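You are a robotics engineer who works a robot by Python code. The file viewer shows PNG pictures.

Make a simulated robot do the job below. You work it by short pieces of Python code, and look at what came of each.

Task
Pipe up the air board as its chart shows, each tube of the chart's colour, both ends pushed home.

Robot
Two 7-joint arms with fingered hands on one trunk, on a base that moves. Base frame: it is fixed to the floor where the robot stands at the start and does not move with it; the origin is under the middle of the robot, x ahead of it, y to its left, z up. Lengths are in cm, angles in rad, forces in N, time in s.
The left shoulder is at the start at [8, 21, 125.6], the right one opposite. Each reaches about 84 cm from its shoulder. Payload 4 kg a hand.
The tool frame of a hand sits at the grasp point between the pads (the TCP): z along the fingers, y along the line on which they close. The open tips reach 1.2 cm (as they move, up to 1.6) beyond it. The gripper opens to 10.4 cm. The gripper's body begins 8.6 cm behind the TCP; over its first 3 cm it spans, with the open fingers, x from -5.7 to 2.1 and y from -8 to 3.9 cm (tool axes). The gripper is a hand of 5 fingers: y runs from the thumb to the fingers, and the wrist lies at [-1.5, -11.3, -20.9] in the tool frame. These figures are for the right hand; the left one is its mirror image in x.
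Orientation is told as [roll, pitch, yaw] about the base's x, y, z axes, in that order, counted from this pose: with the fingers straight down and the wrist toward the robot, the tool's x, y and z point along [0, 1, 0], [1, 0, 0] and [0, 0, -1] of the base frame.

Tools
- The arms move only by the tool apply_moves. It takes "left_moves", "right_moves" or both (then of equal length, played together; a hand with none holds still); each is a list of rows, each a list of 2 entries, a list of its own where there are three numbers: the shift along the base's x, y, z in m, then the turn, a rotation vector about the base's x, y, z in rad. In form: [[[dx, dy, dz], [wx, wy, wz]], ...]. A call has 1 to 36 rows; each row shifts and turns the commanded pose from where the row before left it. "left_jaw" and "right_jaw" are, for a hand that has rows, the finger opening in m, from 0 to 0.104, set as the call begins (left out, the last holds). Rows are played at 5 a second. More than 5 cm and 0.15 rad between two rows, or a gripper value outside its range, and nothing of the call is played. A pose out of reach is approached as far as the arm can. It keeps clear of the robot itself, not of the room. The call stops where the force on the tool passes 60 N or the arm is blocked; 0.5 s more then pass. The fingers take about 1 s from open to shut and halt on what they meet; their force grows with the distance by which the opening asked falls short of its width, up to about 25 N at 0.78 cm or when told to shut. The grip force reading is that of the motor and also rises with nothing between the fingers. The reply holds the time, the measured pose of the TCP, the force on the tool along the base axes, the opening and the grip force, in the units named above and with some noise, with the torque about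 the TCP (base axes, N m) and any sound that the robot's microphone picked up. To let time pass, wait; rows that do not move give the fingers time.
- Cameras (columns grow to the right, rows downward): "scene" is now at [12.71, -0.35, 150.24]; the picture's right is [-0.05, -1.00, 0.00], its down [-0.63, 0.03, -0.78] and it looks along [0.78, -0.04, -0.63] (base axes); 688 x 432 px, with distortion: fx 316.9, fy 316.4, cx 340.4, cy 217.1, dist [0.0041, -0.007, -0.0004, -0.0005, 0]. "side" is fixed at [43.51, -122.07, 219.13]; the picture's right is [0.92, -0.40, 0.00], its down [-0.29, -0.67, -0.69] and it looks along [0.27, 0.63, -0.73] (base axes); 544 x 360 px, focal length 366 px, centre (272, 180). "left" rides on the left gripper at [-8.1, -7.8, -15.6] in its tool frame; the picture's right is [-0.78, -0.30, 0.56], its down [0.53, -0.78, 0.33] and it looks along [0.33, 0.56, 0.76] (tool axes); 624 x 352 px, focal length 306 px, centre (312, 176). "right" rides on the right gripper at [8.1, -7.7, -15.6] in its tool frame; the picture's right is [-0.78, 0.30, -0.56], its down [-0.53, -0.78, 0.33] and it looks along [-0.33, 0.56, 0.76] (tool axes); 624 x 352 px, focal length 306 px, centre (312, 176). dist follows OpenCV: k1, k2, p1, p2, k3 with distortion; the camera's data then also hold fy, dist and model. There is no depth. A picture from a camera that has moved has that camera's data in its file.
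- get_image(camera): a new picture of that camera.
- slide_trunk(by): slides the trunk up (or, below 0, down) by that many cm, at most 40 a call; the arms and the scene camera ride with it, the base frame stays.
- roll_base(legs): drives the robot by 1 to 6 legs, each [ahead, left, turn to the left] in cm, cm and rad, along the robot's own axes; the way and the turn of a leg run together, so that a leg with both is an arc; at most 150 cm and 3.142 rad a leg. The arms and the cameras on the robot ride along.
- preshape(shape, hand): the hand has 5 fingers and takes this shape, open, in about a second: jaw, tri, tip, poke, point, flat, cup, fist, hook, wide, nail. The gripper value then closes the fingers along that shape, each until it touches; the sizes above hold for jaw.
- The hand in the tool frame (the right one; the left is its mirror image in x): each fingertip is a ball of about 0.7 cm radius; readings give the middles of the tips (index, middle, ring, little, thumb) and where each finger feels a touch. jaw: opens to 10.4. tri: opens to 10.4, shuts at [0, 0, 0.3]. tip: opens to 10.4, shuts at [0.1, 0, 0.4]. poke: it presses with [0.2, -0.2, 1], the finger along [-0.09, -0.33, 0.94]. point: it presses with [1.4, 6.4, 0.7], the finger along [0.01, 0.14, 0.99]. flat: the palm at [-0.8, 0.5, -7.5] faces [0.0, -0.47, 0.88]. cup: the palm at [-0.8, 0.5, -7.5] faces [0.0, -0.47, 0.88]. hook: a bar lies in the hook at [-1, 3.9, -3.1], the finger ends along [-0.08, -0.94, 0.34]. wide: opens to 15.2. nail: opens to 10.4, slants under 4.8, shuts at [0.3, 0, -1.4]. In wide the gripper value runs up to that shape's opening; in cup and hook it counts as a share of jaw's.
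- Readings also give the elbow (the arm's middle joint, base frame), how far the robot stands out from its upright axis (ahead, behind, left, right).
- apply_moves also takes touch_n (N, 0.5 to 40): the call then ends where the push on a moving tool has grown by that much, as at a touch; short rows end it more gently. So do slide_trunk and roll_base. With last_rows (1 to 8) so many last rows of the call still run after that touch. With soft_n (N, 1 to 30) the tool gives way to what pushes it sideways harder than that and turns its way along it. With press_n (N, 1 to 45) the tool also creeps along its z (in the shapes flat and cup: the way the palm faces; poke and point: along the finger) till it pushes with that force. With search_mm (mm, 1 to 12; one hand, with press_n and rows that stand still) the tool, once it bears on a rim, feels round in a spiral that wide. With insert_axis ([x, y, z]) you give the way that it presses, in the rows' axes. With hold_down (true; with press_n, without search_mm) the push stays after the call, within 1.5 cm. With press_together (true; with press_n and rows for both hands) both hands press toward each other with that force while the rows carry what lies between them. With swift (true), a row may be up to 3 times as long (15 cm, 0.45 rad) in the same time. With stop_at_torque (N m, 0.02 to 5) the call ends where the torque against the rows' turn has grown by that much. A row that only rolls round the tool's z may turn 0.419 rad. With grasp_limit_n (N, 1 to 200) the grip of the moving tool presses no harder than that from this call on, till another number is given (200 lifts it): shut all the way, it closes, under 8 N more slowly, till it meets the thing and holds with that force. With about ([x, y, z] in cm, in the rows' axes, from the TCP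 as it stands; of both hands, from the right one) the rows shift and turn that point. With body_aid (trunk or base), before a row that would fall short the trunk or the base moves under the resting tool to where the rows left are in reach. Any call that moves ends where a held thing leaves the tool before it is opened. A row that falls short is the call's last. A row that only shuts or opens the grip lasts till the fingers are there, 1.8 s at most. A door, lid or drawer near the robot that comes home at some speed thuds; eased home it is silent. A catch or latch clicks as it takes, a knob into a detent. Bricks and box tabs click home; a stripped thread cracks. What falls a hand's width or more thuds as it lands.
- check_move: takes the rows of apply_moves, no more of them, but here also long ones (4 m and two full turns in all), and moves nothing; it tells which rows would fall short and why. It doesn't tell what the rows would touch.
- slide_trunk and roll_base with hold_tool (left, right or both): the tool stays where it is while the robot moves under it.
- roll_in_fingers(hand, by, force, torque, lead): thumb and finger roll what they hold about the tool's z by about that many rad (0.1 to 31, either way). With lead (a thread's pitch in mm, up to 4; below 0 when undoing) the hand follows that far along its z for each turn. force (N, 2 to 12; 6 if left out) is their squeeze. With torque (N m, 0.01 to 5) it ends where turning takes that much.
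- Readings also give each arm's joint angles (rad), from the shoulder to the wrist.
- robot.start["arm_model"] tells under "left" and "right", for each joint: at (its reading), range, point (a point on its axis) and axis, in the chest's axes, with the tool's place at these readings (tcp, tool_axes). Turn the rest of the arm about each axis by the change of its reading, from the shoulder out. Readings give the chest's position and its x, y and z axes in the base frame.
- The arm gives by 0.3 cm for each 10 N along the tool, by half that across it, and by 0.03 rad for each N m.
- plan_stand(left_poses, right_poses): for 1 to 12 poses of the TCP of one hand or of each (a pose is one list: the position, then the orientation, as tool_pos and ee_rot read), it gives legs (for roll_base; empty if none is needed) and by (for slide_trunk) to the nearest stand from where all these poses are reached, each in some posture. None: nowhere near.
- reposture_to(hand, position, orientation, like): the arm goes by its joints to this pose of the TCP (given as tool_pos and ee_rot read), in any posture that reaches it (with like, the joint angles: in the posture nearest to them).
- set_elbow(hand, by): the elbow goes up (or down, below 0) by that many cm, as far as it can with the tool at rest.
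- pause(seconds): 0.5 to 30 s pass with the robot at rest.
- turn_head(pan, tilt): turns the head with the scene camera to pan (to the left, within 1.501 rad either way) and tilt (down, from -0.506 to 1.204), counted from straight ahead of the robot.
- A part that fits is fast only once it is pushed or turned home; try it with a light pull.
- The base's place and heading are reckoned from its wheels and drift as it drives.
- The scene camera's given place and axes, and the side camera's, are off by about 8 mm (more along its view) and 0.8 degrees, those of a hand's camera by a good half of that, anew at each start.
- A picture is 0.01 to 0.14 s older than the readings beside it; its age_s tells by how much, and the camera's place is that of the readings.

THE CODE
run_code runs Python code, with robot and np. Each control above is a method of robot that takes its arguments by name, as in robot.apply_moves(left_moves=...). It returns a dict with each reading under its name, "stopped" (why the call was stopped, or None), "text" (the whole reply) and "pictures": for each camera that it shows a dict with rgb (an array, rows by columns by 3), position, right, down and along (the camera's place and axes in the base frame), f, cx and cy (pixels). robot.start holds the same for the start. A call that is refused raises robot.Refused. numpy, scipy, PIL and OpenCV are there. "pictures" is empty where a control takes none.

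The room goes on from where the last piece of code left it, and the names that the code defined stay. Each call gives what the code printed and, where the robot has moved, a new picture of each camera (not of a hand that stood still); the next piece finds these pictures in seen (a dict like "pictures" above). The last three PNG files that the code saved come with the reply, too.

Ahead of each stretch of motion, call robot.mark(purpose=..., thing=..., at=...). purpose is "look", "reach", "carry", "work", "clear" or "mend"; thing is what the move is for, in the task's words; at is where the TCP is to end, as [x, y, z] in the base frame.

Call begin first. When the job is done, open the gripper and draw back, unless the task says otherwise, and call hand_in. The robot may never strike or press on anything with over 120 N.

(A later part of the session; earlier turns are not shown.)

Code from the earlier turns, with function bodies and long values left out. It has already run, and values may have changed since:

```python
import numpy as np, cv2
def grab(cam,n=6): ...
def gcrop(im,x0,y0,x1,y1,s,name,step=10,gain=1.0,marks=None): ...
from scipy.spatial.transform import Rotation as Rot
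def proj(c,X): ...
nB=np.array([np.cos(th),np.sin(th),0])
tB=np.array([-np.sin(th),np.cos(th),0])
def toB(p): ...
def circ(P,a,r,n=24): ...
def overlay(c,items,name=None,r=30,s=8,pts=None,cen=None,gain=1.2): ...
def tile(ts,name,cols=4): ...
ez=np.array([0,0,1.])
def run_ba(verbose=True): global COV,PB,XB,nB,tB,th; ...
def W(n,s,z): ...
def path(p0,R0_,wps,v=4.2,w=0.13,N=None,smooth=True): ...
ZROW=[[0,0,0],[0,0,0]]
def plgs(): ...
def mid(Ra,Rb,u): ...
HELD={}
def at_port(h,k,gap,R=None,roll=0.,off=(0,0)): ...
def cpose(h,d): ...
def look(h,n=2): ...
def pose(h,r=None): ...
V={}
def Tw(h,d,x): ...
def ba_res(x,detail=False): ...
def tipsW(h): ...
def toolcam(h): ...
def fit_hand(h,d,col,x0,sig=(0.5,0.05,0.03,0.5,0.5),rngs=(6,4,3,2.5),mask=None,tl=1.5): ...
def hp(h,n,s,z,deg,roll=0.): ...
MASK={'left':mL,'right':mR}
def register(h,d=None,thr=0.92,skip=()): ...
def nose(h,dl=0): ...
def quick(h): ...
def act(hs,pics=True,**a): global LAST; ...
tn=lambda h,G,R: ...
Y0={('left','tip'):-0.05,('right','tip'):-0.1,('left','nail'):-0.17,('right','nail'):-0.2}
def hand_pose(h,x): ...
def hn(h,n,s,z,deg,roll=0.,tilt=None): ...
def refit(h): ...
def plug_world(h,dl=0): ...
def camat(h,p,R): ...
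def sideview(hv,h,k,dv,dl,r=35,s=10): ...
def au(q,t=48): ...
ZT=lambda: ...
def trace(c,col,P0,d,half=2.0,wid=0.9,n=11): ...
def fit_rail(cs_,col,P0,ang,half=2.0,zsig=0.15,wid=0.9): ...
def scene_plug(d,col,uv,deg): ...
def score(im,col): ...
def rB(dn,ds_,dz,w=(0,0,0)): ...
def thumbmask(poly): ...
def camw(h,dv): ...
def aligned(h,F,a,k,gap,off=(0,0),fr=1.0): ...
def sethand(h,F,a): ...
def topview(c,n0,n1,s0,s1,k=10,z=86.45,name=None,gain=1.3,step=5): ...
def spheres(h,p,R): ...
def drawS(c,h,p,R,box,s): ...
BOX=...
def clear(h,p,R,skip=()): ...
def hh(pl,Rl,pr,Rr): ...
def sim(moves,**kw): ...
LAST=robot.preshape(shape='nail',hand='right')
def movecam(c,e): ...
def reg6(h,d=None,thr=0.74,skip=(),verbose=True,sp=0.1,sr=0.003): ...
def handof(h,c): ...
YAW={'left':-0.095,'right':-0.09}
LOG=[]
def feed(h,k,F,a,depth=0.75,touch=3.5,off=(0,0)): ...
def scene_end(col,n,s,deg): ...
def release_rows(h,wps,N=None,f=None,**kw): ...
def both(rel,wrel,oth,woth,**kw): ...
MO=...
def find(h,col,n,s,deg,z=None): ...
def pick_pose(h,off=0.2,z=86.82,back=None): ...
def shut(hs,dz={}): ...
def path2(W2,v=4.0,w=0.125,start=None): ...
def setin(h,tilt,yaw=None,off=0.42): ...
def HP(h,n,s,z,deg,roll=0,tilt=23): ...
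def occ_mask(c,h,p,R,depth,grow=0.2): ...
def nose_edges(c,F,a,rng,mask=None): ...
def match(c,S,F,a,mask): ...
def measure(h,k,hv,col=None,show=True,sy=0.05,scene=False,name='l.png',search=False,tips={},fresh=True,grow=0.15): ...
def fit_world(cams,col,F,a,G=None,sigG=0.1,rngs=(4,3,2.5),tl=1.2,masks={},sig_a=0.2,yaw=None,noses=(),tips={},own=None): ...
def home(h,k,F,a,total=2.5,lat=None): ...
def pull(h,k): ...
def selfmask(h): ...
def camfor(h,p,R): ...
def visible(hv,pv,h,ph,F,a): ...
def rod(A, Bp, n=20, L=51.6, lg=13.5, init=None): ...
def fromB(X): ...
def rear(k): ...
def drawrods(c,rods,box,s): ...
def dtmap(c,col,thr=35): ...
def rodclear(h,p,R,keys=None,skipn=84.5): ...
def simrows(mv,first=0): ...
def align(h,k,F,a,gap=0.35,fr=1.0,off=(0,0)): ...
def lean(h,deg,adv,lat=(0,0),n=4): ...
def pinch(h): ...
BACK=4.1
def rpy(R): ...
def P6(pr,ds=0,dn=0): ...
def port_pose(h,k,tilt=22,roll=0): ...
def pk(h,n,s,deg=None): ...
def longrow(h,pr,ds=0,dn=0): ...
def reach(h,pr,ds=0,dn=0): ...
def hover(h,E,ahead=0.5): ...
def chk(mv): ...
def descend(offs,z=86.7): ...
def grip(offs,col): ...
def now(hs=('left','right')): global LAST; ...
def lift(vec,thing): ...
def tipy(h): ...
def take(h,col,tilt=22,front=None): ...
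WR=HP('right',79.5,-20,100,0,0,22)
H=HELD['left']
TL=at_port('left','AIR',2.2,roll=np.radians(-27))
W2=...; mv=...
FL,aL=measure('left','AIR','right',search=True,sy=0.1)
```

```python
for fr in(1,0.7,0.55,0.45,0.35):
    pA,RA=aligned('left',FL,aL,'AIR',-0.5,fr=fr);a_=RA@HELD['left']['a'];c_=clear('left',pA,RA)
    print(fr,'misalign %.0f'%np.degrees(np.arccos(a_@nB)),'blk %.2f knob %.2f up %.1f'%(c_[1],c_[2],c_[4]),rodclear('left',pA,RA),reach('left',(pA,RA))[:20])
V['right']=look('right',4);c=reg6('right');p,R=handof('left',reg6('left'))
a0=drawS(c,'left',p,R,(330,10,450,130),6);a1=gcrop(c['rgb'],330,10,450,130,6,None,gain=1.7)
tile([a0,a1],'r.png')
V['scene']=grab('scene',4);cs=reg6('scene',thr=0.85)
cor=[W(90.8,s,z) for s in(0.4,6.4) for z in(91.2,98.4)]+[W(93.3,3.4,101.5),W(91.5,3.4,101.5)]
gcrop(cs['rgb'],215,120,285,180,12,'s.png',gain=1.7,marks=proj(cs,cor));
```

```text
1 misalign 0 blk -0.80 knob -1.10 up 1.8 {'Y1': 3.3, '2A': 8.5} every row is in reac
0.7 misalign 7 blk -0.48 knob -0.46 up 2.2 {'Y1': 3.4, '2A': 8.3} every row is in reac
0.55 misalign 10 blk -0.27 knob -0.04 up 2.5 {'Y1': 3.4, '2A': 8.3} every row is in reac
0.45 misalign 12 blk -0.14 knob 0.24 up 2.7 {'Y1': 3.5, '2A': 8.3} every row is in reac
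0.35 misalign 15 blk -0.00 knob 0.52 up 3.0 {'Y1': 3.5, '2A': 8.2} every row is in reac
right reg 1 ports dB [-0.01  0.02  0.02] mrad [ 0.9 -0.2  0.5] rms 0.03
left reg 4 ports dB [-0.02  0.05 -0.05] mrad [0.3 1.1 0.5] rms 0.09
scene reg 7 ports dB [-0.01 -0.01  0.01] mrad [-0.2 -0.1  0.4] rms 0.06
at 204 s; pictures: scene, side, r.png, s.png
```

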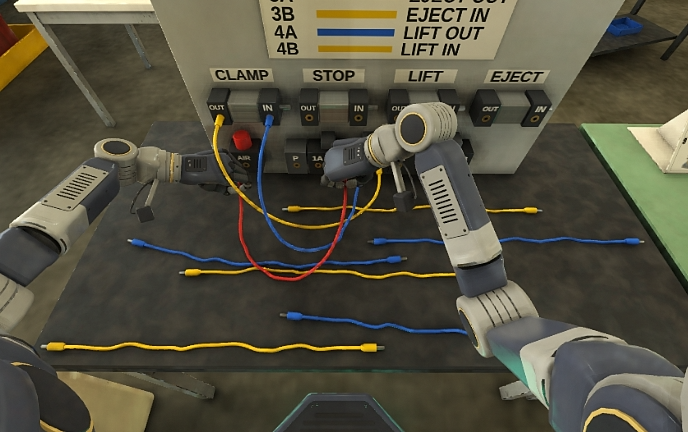

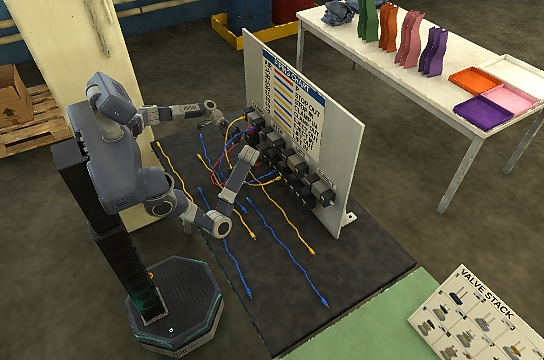

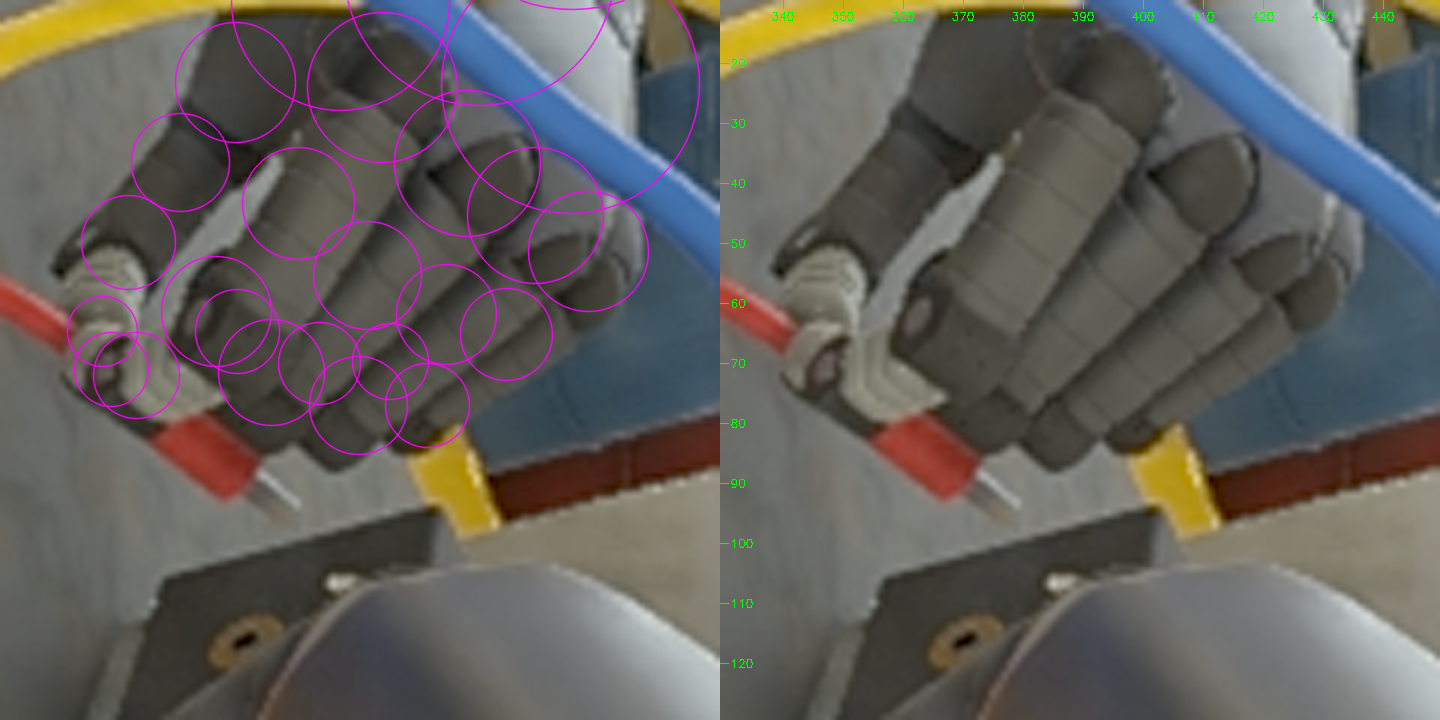

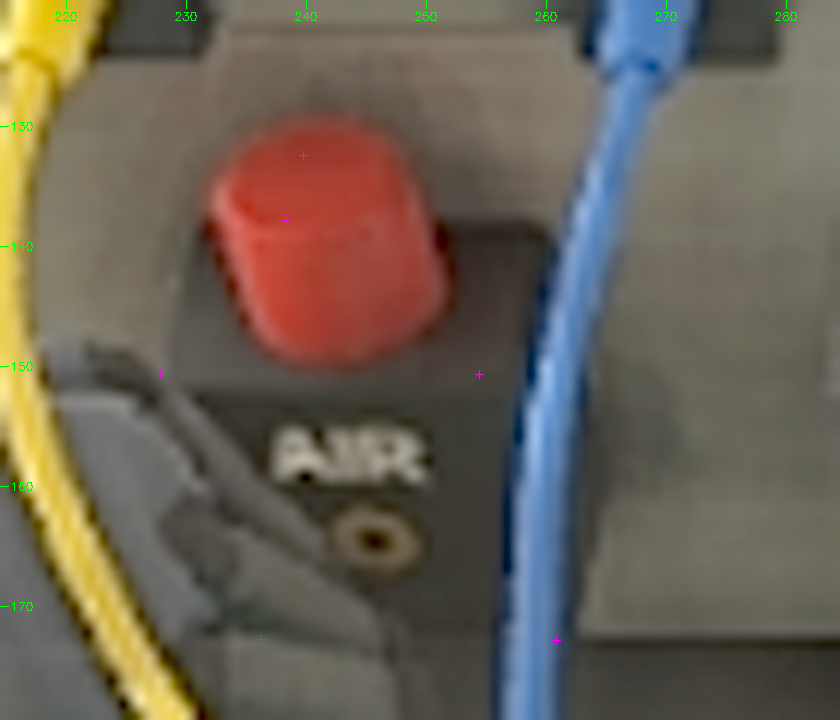

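```python
BOX[1]=(90.8,96,0.3,6.3,91.2,98.05);BOX[2]=(91.5,95.3,1.7,5.0,98.0,101.2)
r=align('left','AIR',FL,aL,gap=0.45,fr=0.48,off=(-0.03,-0.03))
FL,aL=measure('left','AIR','right',sy=0.1)
gcrop(V['right']['rgb'],345,80,400,130,14,'r.png',gain=1.7,step=5);
```

```text
t=206.7 stopped=None
 left B[85.564  2.34  92.31 ] rpy[0.097, -0.47, -1.403] F_B[ 0.2  0.1 -0.2] tq[0.02, 0.02, 0.01] open 0.00 grip 2.9 tips [[-0.51, 0.41, -1.34], [-0.33, -1.26, -1.46]] q[0.656, 1.18, -1.484, 0.524, 2.433, -1.436, -1.934] elbB[ 55.  21. 114.]
  left joints allow a turn about the tool's z of: [0.349, -1.745]
right no ports
left nose-port [-0.61  0.36  0.26] axis [0.94  0.216 0.263] sd [0.05 0.13 0.1 ] edge [-1.4 -2.3] behind 3.96 tilt -13.0 yaw -2.7 Gres [-0.11 -0.39 -0.38]
at 207 s; pictures: scene, left, side, l.png, r.png
```

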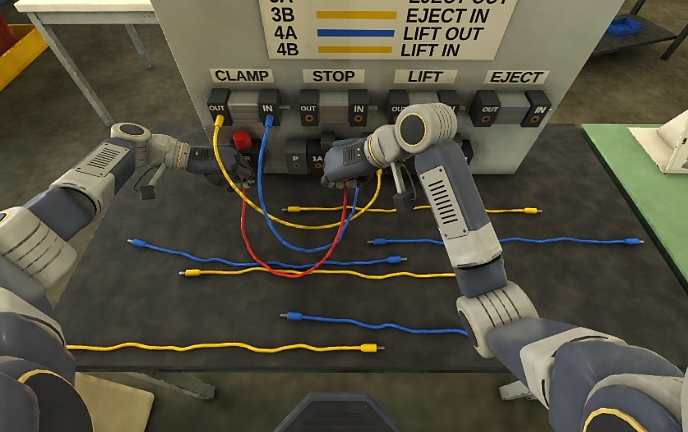

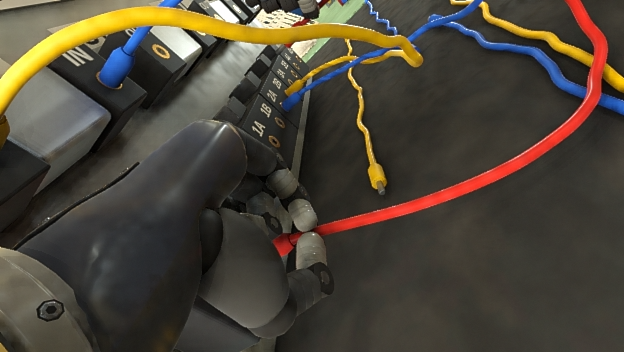

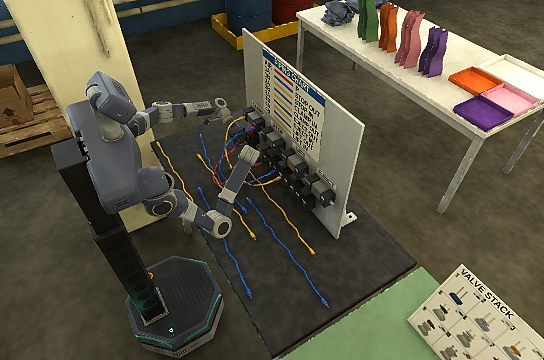

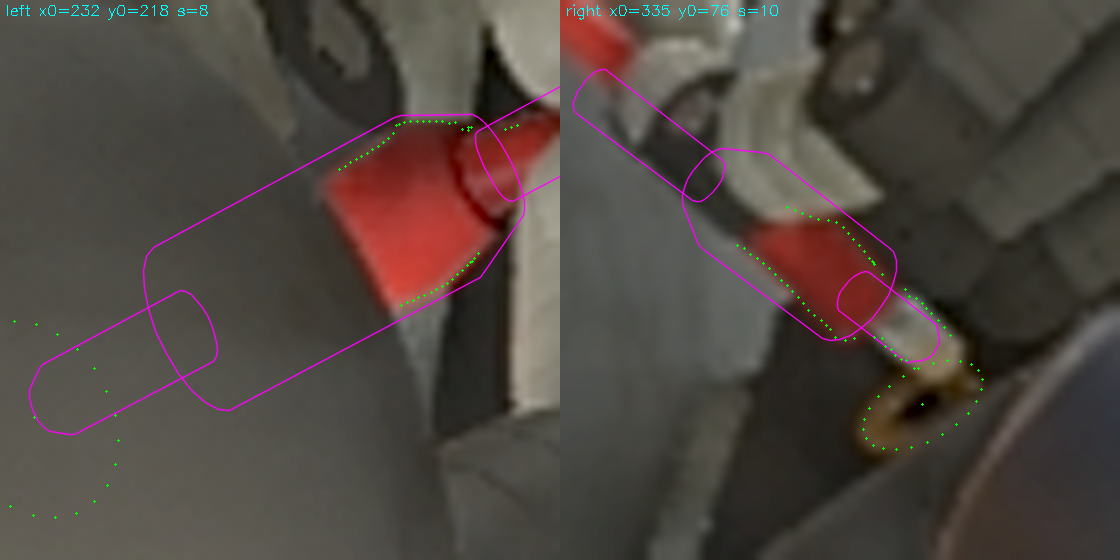

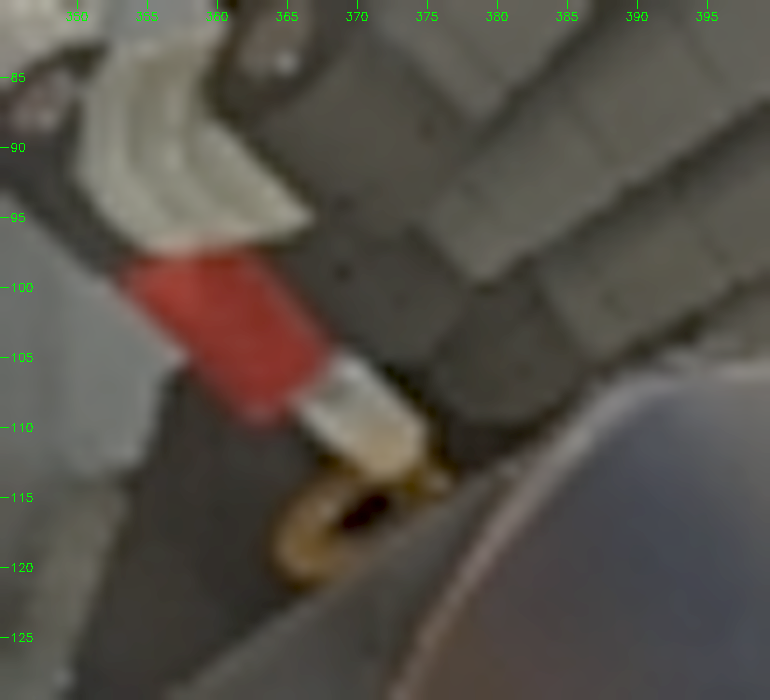

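```python
def shiftcam(c,X,uv):
    d=np.array(uv)-proj(c,X)[0];print('shift px',d.round(2));return dict(c,cx=c['cx']+d[0],cy=c['cy']+d[1])
def measure2(h,k,hv,tip=None,hole=None,xm={},sy=0.1,init=None,sigG=0.12,name='l.png',nose_e=True):
    cams={h:reg6(h,skip=(k,),verbose=False),hv:reg6(hv,verbose=False)};P0=PB['ports'][k]
    if hole is not None: cams[hv]=shiftcam(cams[hv],P0,hole)
    p,R=handof(h,cams[h]);H=HELD[h];G=p+R@hand_pose(h,np.r_[H['x'][:4],0])[0]
    Ft,at=hand_pose(h,np.r_[np.radians(init[:2]),H['x'][2:5]]) if init else (H['F'],H['a']);F0,a0=p+R@Ft,R@at
    masks={q:(MASK[h] if q==h else occ_mask(c,h,p,R,np.linalg.norm(F0-c['position'])-0.3,0.15))|(thumbmask(xm[q]) if q in xm else False) for q,c in cams.items()}
    F,a,E,sdn,sda,eb=fit_world(cams,H['col'],F0,a0,G,sigG=sigG,masks=masks,yaw=(R[:,1],YAW[h]*0.5,sy),noses=[hv] if nose_e else [],tips={hv:np.array(tip)} if tip is not None else {},rngs=(3,2.5,2))
    aT=R.T@a;q=G-F
    print(h,'nose-port',toB(F+a*1.4-P0).round(2),'axis',toB(a),'sd',sdn.round(2),'edge',eb.round(1),'behind %.2f'%((F-G)@a),'tilt %.1f yaw %.1f'%(np.degrees(np.arctan2(aT[2],abs(aT[0]))),np.degrees(aT[1])),'Gres',(R.T@(q-a*(q@a))).round(2))
    ims=[]
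    for q,c in cams.items():
        rr=35 if q==h else int(np.clip(3.6*c['f']/((F-c['position'])@c['along']),18,56));ss=560//(2*rr);cen=proj(c,F-a*(0.8 if q==h else 0.1))[0]
        im=overlay(c,[(F,a)],r=rr,s=ss,pts=np.vstack([E[q][:,:2],proj(c,np.vstack([circ(P0,nB,0.83),P0]))]),gain=1.6,cen=cen)
        cv2.putText(im,'%s x0=%d y0=%d s=%d'%(q,int(round(cen[0]))-rr,int(round(cen[1]))-rr,ss),(5,15),cv2.FONT_HERSHEY_SIMPLEX,0.5,(0,255,255),1);ims.append(im)
    tile(ims,name);H['F']=R.T@(F-p);H['a']=aT;LOG.append((h,k,cams,F,a));return F,a
XM={'left':[(262,222),(284,222),(284,240),(270,246),(262,240)],'right':[(352,90),(372,90),(372,104),(367,105),(361,99),(352,99)]}
FL,aL=measure2('left','AIR','right',tip=(373.4,112.0),hole=(370.6,116.3),xm=XM,init=[-5,2])
```

```text
right no ports
shift px [-0.15  0.31]
left nose-port [-0.61 -0.06  0.65] axis [0.95  0.038 0.309] sd [0.04 0.09 0.06] edge [-0.2 -0.6] behind 4.05 tilt -10.7 yaw 7.5 Gres [-0.01  0.03 -0.02]
at 207 s; pictures: l.png
```

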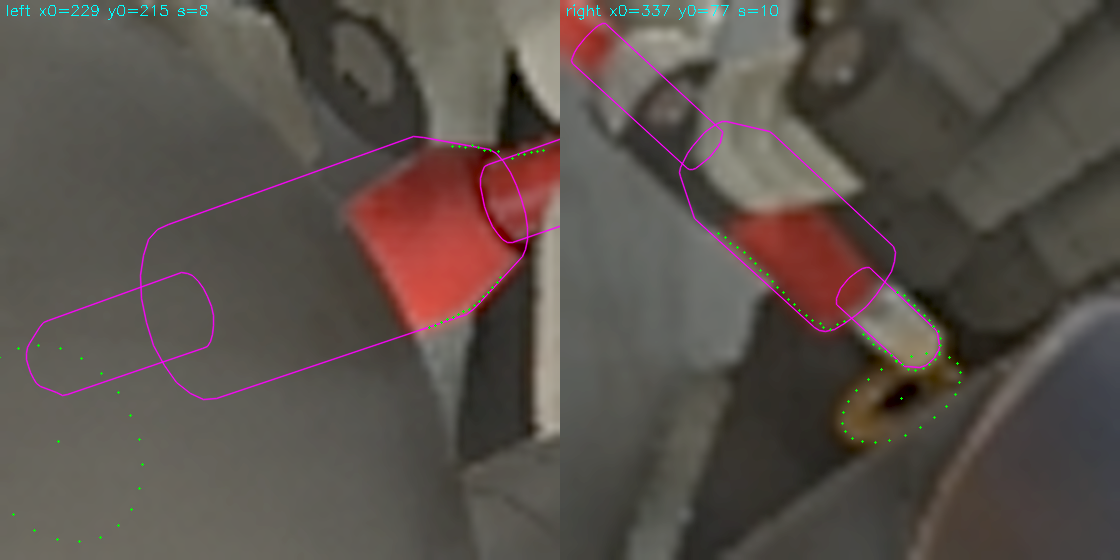

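```python
def about(h,P,w,shift):
    p,R=pose(h);Q=Rot.from_rotvec(w).as_matrix();return P+Q@(p-P)+shift,Q@R
P0=PB['ports']['AIR'];N=FL+aL*1.4;Rl=pose('left')[1]
ax=Rl[:,1]*np.sign(-(Rl[:,1]@tB))   # lean-back axis (tool y, about -s)
pA,RA=about('left',N,ax*np.radians(4.5),P0-nB*0.5-N)
print(toB(RA@HELD['left']['a']),clear('left',pA+nB*0.9,RA).round(2))
robot.mark(purpose='carry',thing='red tube to AIR',at=pA.round(1).tolist())
r=act(['left'],left_moves=path(*pose('left'),[(pA,RA)],v=0.5,w=0.04)+[rB(0.25,0,0)])
V['left']=look('left',2);V['right']=look('right',5)
XM['right']=[(350,92),(370,92),(372,107),(366,108.5),(360,103),(350,103)]
FL,aL=measure2('left','AIR','right',hole=(370.6,116.3),xm=XM)
gcrop(V['right']['rgb'],345,85,395,130,14,'r.png',gain=1.7,step=5);
```

```text
[0.925 0.071 0.374] [ 7.17 -0.03  0.77 15.1   3.8   4.97  5.27  4.52 27.38  9.65 22.64]
t=208.1 stopped=None
 left B[85.977  2.262 91.41 ] rpy[0.174, -0.473, -1.397] F_B[0.5 0.5 0. ] tq[0.03, -0.01, 0.01] open 0.00 grip 3.1 tips [[-0.51, 0.41, -1.34], [-0.33, -1.26, -1.46]] q[0.703, 1.14, -1.47, 0.593, 2.414, -1.351, -1.976] elbB[ 54.  21. 113.]
  left joints allow a turn about the tool's z of: [0.524, -1.745]
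right no ports
shift px [-0.12  0.37]
left nose-port [-0.14  0.12 -0.43] axis [0.939 0.139 0.314] sd [0.04 0.12 0.08] edge [-0.2 -1.8] behind 4.16 tilt -9.2 yaw 2.9 Gres [-0.04 -0.2  -0.31]
at 208 s; pictures: scene, left, side, l.png, r.png
```

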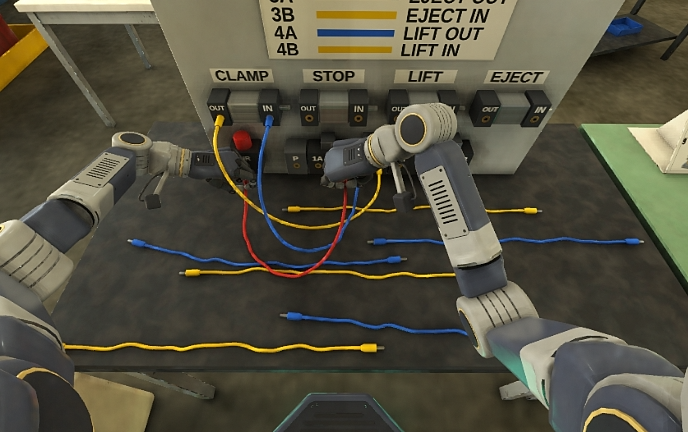

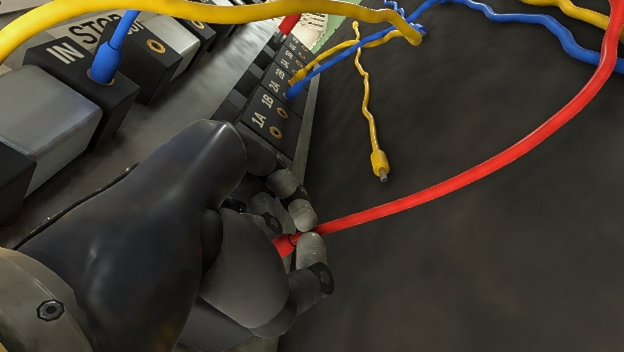

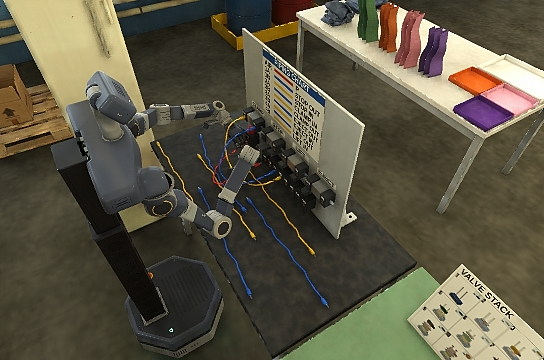

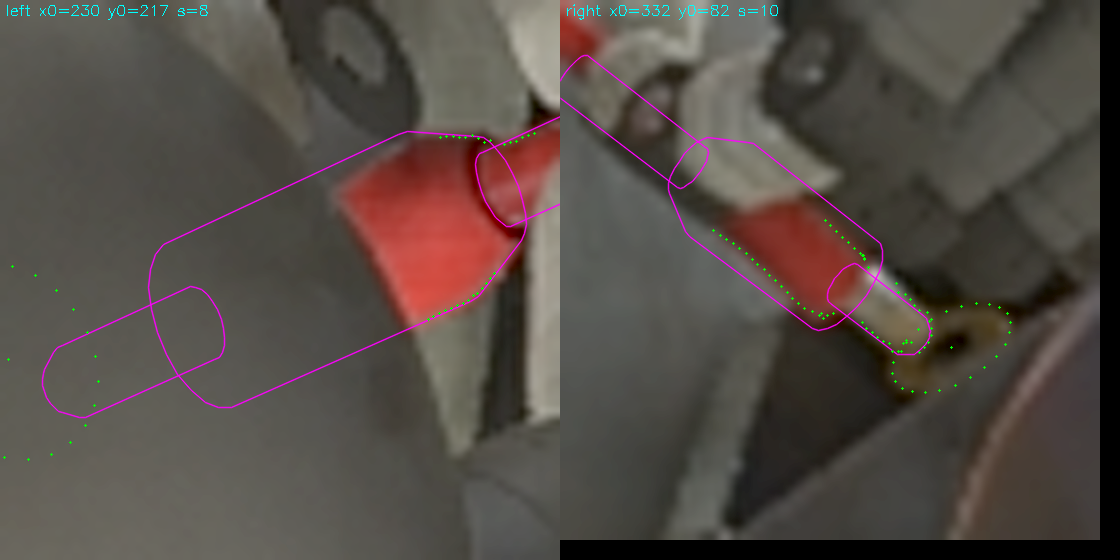

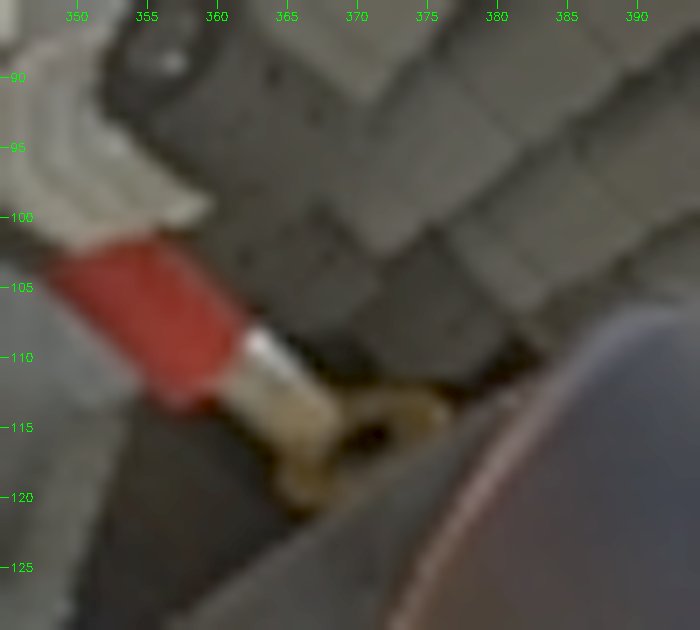

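```python
XM['right']=[(345,90),(366,90),(366,106),(361.5,108.5),(354,103.5),(345,103)]
FL,aL=measure2('left','AIR','right',tip=(367.1,115.6),hole=(370.6,116.1),xm=XM,init=[-10,6])
```

```text
right no ports
shift px [-0.12  0.17]
left nose-port [-0.24  0.   -0.38] axis [0.953 0.064 0.297] sd [0.05 0.09 0.06] edge [-0.2 -0.5] behind 4.09 tilt -6.3 yaw 6.3 Gres [-0.   -0.   -0.01]
at 208 s; pictures: l.png
```

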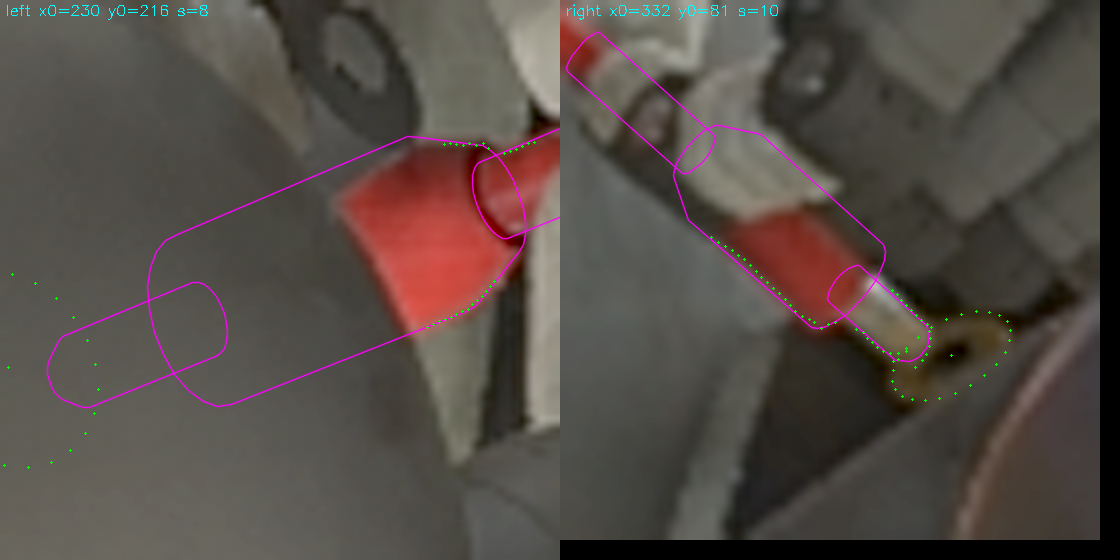

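```python
r=act(['left'],left_moves=[rB(0,0,0.2),rB(0.08,0,0.11)])
V['left']=look('left',2);V['right']=look('right',5)
XM['right']=[(346,90),(368,90),(368,106),(363.5,108.5),(356,103),(346,103)]
FL,aL=measure2('left','AIR','right',hole=(370.6,116.1),xm=XM)
gcrop(V['right']['rgb'],345,85,395,130,14,'r.png',gain=1.7,step=5);
```

```text
t=208.8 stopped=None
 left B[86.034  2.304 91.5  ] rpy[0.174, -0.473, -1.397] F_B[ 0.3  0.4 -0.4] tq[-0.02, -0.03, 0.0] open 0.00 grip 2.6 tips [[-0.51, 0.41, -1.34], [-0.33, -1.26, -1.46]] q[0.703, 1.143, -1.466, 0.593, 2.412, -1.354, -1.97] elbB[ 54.  21. 113.]
  left joints allow a turn about the tool's z of: [0.524, -1.745]
right no ports
shift px [-0.14  0.14]
left nose-port [-0.12  0.09 -0.11] axis [0.954 0.077 0.289] sd [0.05 0.1  0.07] edge [-0.2 -0.3] behind 4.09 tilt -6.3 yaw 5.4 Gres [ 0.   -0.02  0.01]
at 209 s; pictures: scene, side, l.png, r.png
```

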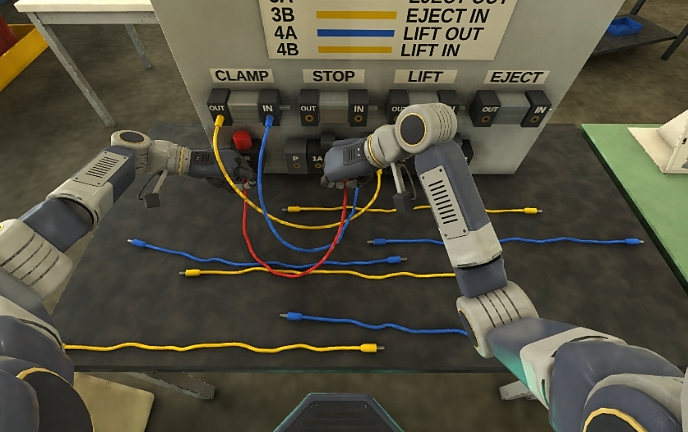

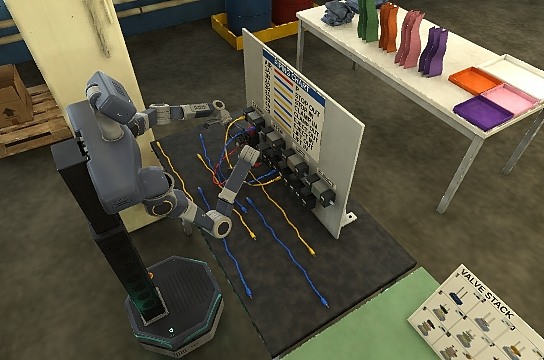

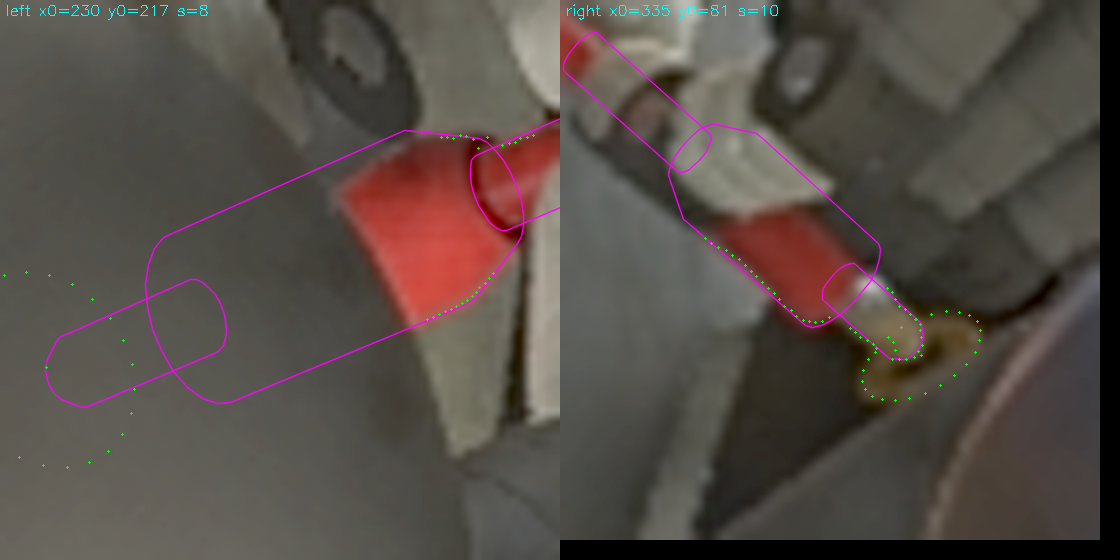

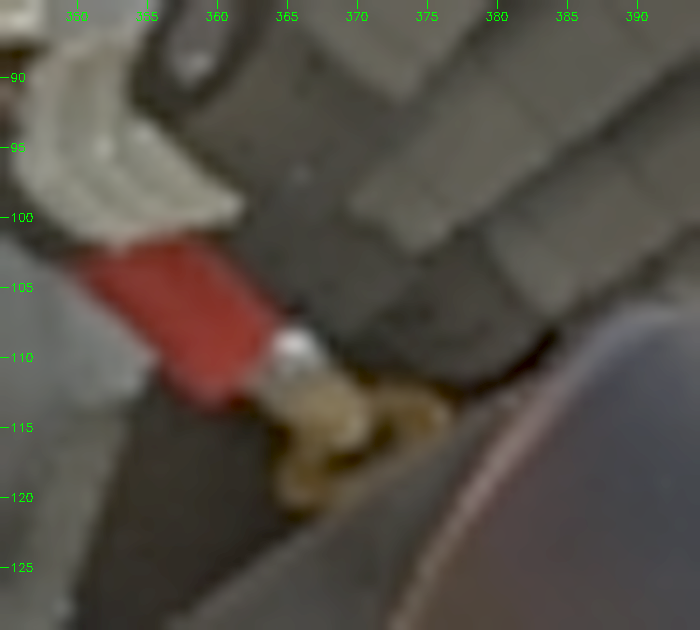

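```python
p,R=pose('left')
robot.mark(purpose='work',thing='red tube into AIR',at=(p+nB*1.5+ez*1.5).round(1).tolist())
r=act(['left'],left_moves=[rB(0.06,-0.06,0.11),rB(0.2,0,0.04),rB(0.2,0,0.07),rB(0.2,0,0.1)],touch_n=2.8)
V['left']=look('left',2);V['right']=look('right',5)
XM['right']=[(346,90),(371,90),(371,107),(365.5,109.5),(358,104.5),(346,104)]
FL,aL=measure2('left','AIR','right',hole=(370.6,116.1),xm=XM,nose_e=False)
gcrop(V['right']['rgb'],345,85,395,130,14,'r.png',gain=1.7,step=5);
```

```text
t=210.7 stopped=stopped in row 4 (left hand): the force on the tool changed by as much as was asked; the commanded pose now lies on the row's line, as far along as the tool got
 left B[86.577  2.36  91.85 ] rpy[0.174, -0.473, -1.397] F_B[-2.  -0.5 -0.8] tq[0.01, -0.02, 0.03] open 0.00 grip 5.0 tips [[-0.51, 0.41, -1.34], [-0.32, -1.25, -1.54]] q[0.682, 1.152, -1.456, 0.567, 2.412, -1.363, -1.97] elbB[ 54.  21. 113.]
  left joints allow a turn about the tool's z of: [0.349, -1.745]
  stopped in row 4 (left hand): the force on the tool changed by as much as was asked; the commanded pose now lies on the row's line, as far along as the tool got
right no ports
shift px [-0.1   0.01]
left nose-port [ 0.21 -0.11  0.  ] axis [0.962 0.065 0.266] sd [0.05 0.12 0.1 ] edge [-0.2 -0.2] behind 3.93 tilt -4.6 yaw 5.4 Gres [ 0.01 -0.08  0.06]
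at 211 s; pictures: scene, left, side, l.png, r.png
```

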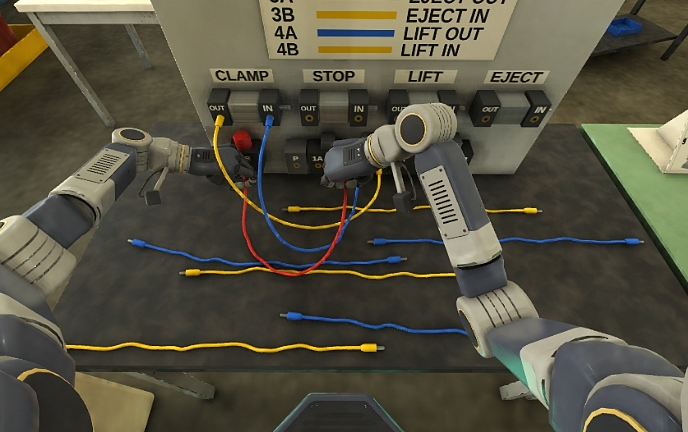

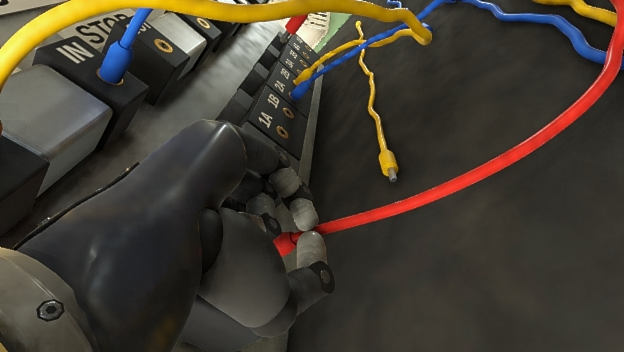

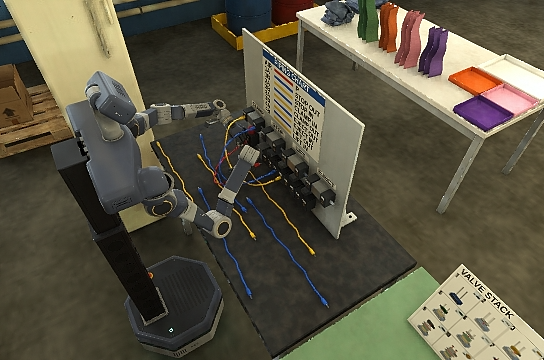

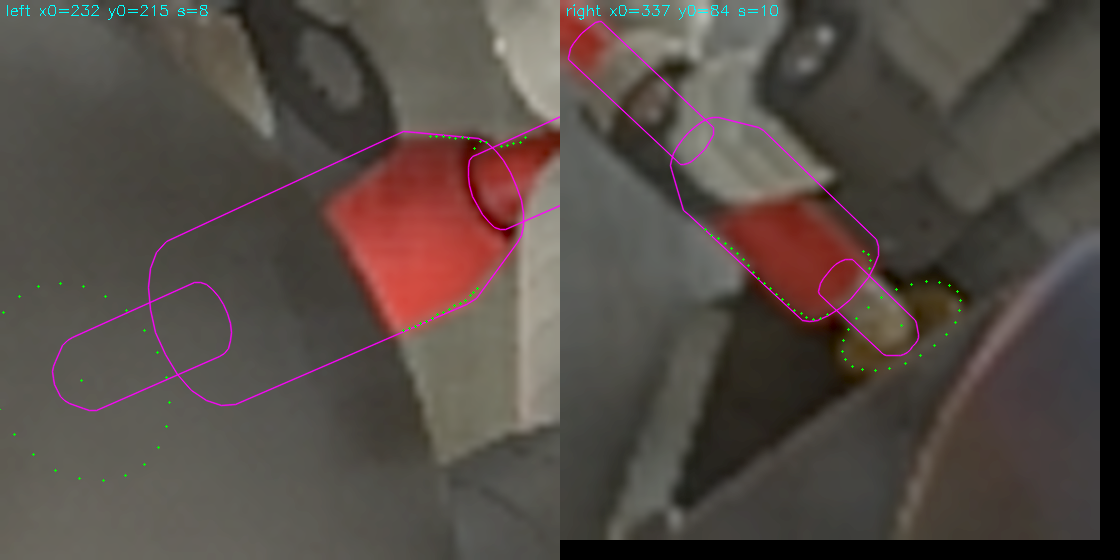

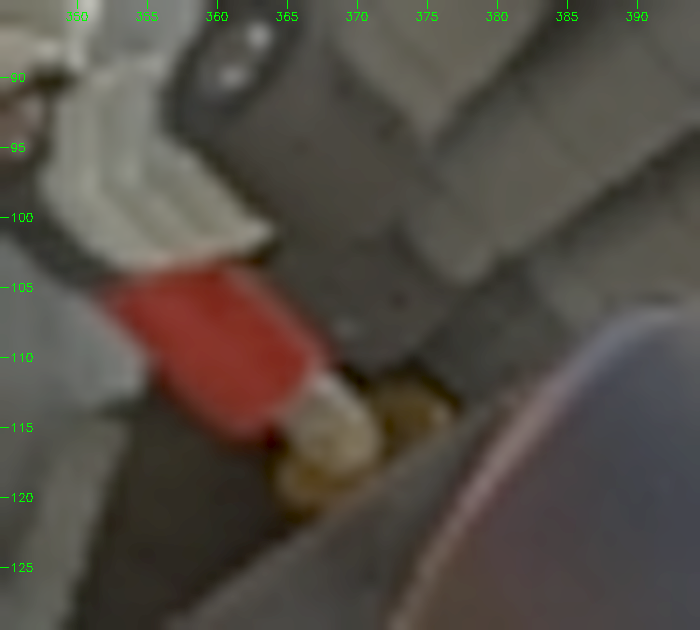

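```python
def level(h,k,F,a,leandeg,depth=0.75,n=7,touch=7):
    p,R=pose(h);G=pinch(h);N=F+a*1.4;P0=PB['ports'][k];L=np.linalg.norm(N-G);a0=(N-G)/L;d0=(N-P0)@nB
    ax=R[:,1]*np.sign(-(R[:,1]@tB));rows=[];pp=p
    for i in range(1,n+1):
        t=i/n;s_=min(1,t*1.25);ai=a0*(1-s_)+nB*s_;ai/=np.linalg.norm(ai);Ni=N+(P0+nB*d0+ez*0.03-N)*s_+nB*(depth+0.12-d0)*t**1.3
        w=ax*np.radians(leandeg)*t;pi=Ni-ai*L+Rot.from_rotvec(w).as_matrix()@(p-G)
        rows.append([((pi-pp)/100).tolist(),(ax*np.radians(leandeg)/n).tolist()]);pp=pi
    print('end clearance',clear(h,pp,Rot.from_rotvec(w).as_matrix()@R).round(1)[:5])
    r=act([h],**{h+'_moves':rows},touch_n=touch)
    p,R=handof(h,reg6(h,verbose=False));HELD[h]['F']=R.T@(P0+nB*(depth-1.4)-p);HELD[h]['a']=R.T@nB
    return r
r=level('left','AIR',FL,aL,12)
V['left']=look('left',2);V['right']=look('right',5)
FL,aL=measure2('left','AIR','right',hole=(370.6,116.1),nose_e=False)
gcrop(V['right']['rgb'],335,75,395,130,12,'r.png',gain=1.7,step=5);print('pinch',toB(pinch('left')-P0))
```

```text
end clearance [ 7.7  1.3  1.4 15.4  2.9]
t=212.6 stopped=None
 left B[87.114  2.809 93.57 ] rpy[0.383, -0.467, -1.396] F_B[-5.6 -0.  -1.2] tq[0.02, -0.1, 0.03] open 0.00 grip 7.2 tips [[-0.35, 0.44, -1.28], [-0.32, -1.25, -1.54]] q[0.86, 1.096, -1.436, 0.853, 2.346, -1.147, -2.002] elbB[ 50.  24. 112.]
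  left joints allow a turn about the tool's z of: [1.396, -1.571]
right no ports
shift px [ 0.02 -0.22]
left nose-port [ 0.47 -0.02  0.03] axis [ 0.984 -0.011 -0.177] sd [0.07 0.09 0.05] edge [-0.1 -0.1] behind 3.43 tilt 32.3 yaw -2.2 Gres [-0.44 -0.23  0.67]
pinch [-4.431 -0.119  0.074]
at 213 s; pictures: scene, left, side, l.png, r.png
```

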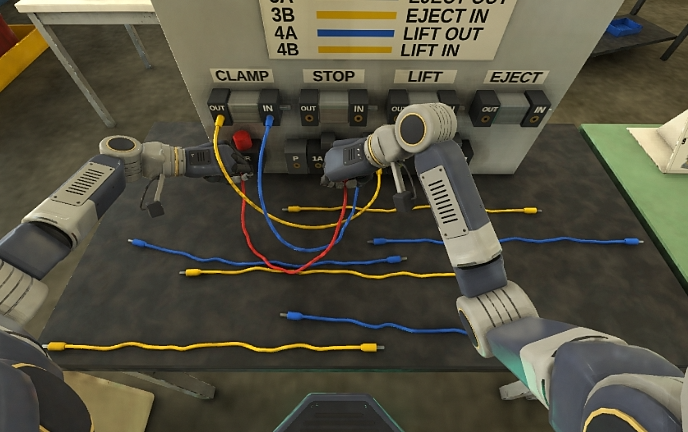

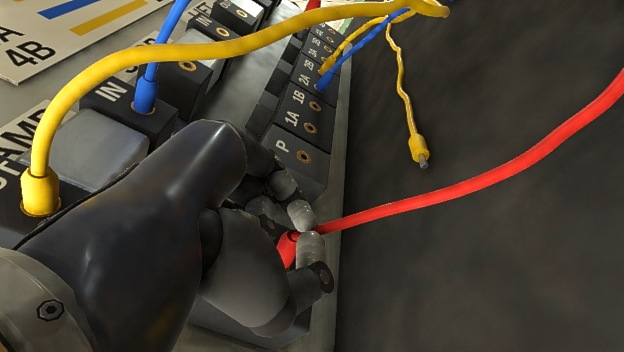

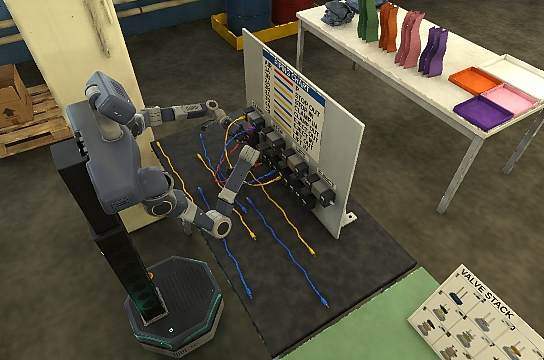

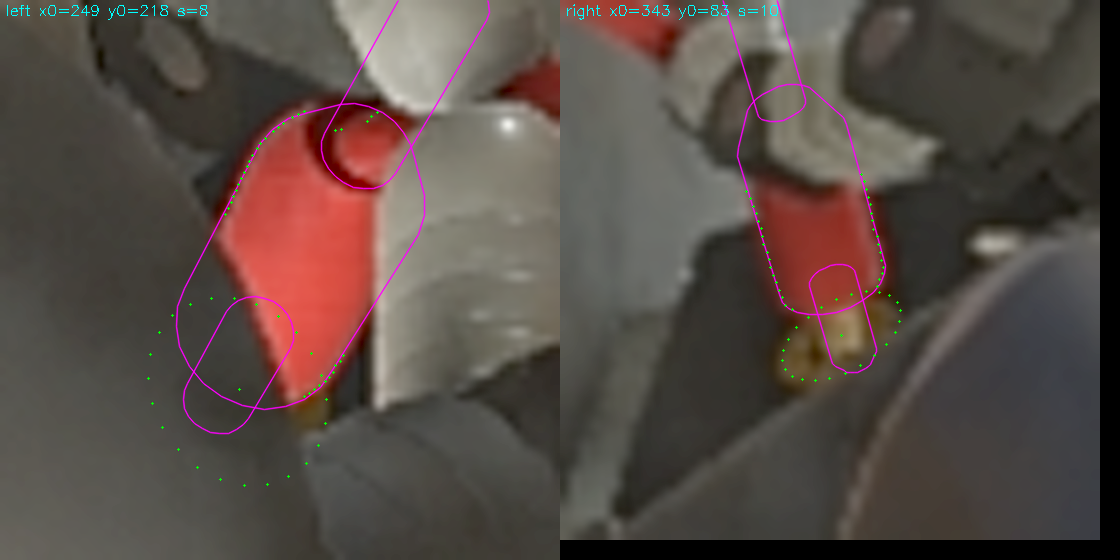

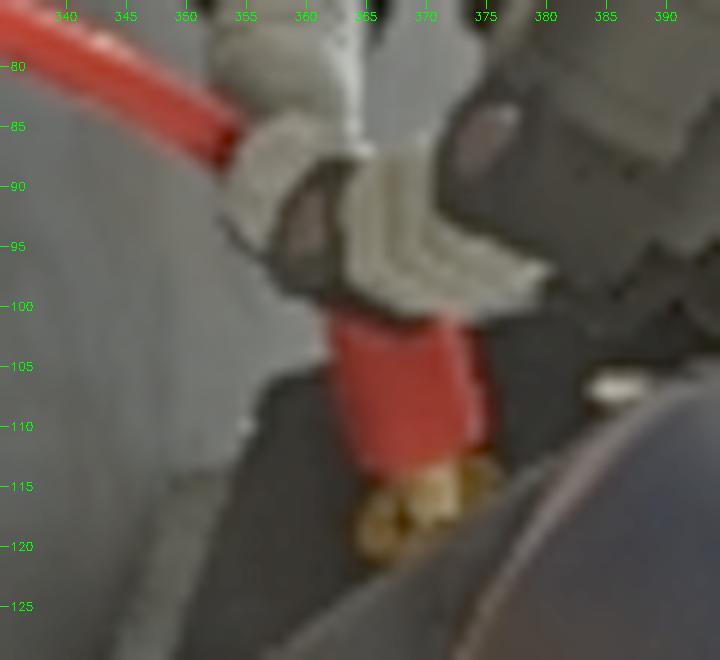

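```python
up=-pose('left')[1][:,2];up=up-nB*(up@nB);up/=np.linalg.norm(up)
r=act(['left'],left_moves=[rB(-0.2,0,-0.1),rB(-0.05,0,-0.2),ZROW,ZROW],grasp_limit_n=25)
def inport(h,k,hv,hole=None,depth=0.5,xm={},op=False,name='l.png'):
    V[h]=look(h,2);V[hv]=look(hv,4);cams={h:reg6(h,skip=(k,),verbose=False),hv:reg6(hv,skip=(k,),verbose=False)};P0=PB['ports'][k]
    if hole is not None: cams[hv]=shiftcam(cams[hv],P0,hole)
    p,R=handof(h,cams[h]);H=HELD[h];a0=R@H['a'];F0=P0+a0*(depth-1.4)
    masks={q:((MO[h] if op else MASK[h]) if q==h else occ_mask(c,h,p,R,np.linalg.norm(F0-c['position'])+0.5,0.2))|(thumbmask(xm[q]) if q in xm else False) for q,c in cams.items()}
    F,a,E,sdn,sda,eb=fit_world(cams,H['col'],F0,a0,P0,sigG=0.07,masks=masks,rngs=(5,3.5,2.5,2),tl=0.3,sig_a=0.3)
    T_=[p+R@np.array(LAST[h+'_fingertips'][i]) for i in(0,4)];M=(T_[0]+T_[1])/2
    print(h,'depth %.2f'%((F+a*1.4-P0)@nB),'axis',toB(a),'rear',toB(F-a*2.72-P0).round(2),'tips mid',toB(M-P0).round(2),'edge',eb.round(1))
    ims=[]
    for q,c in cams.items():
        rr=35 if q==h else int(np.clip(3.6*c['f']/((F-c['position'])@c['along']),18,56));ss=560//(2*rr);cen=proj(c,F-a*(1.5 if q==h else 0.8))[0]
        ims.append(overlay(c,[(F,a)],r=rr,s=ss,pts=np.vstack([E[q][:,:2],proj(c,np.vstack([circ(P0,nB,0.83),P0]))]),gain=1.6,cen=cen))
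    tile(ims,name);H['F']=R.T@(F-p);H['a']=R.T@a;return F,a,M
FL,aL,M=inport('left','AIR','right',hole=(370.6,116.2))
```

```text
t=213.8 stopped=None
 left B[87.075  2.744 93.38 ] rpy[0.382, -0.468, -1.395] F_B[-3.   0.1 -1. ] tq[0.01, -0.09, -0.01] open 0.00 grip 25.2 tips [[-0.45, 0.33, -1.34], [-0.37, -1.04, -1.5]] q[0.867, 1.089, -1.438, 0.862, 2.34, -1.141, -2.004] elbB[ 50.  24. 112.]
  left_mean force: [-3.23, -0.76, -0.85]
  right_mean force: [0.23, 0.17, -0.14]
  left joints allow a turn about the tool's z of: [1.396, -1.571]
right no ports
shift px [-0.02  0.04]
left depth 0.38 axis [ 0.99  -0.002 -0.144] rear [-3.7   0.01  0.59] tips mid [-4.76 -0.03  0.17] edge [-0.2 -0.1]
at 214 s; pictures: scene, side, l.png
```

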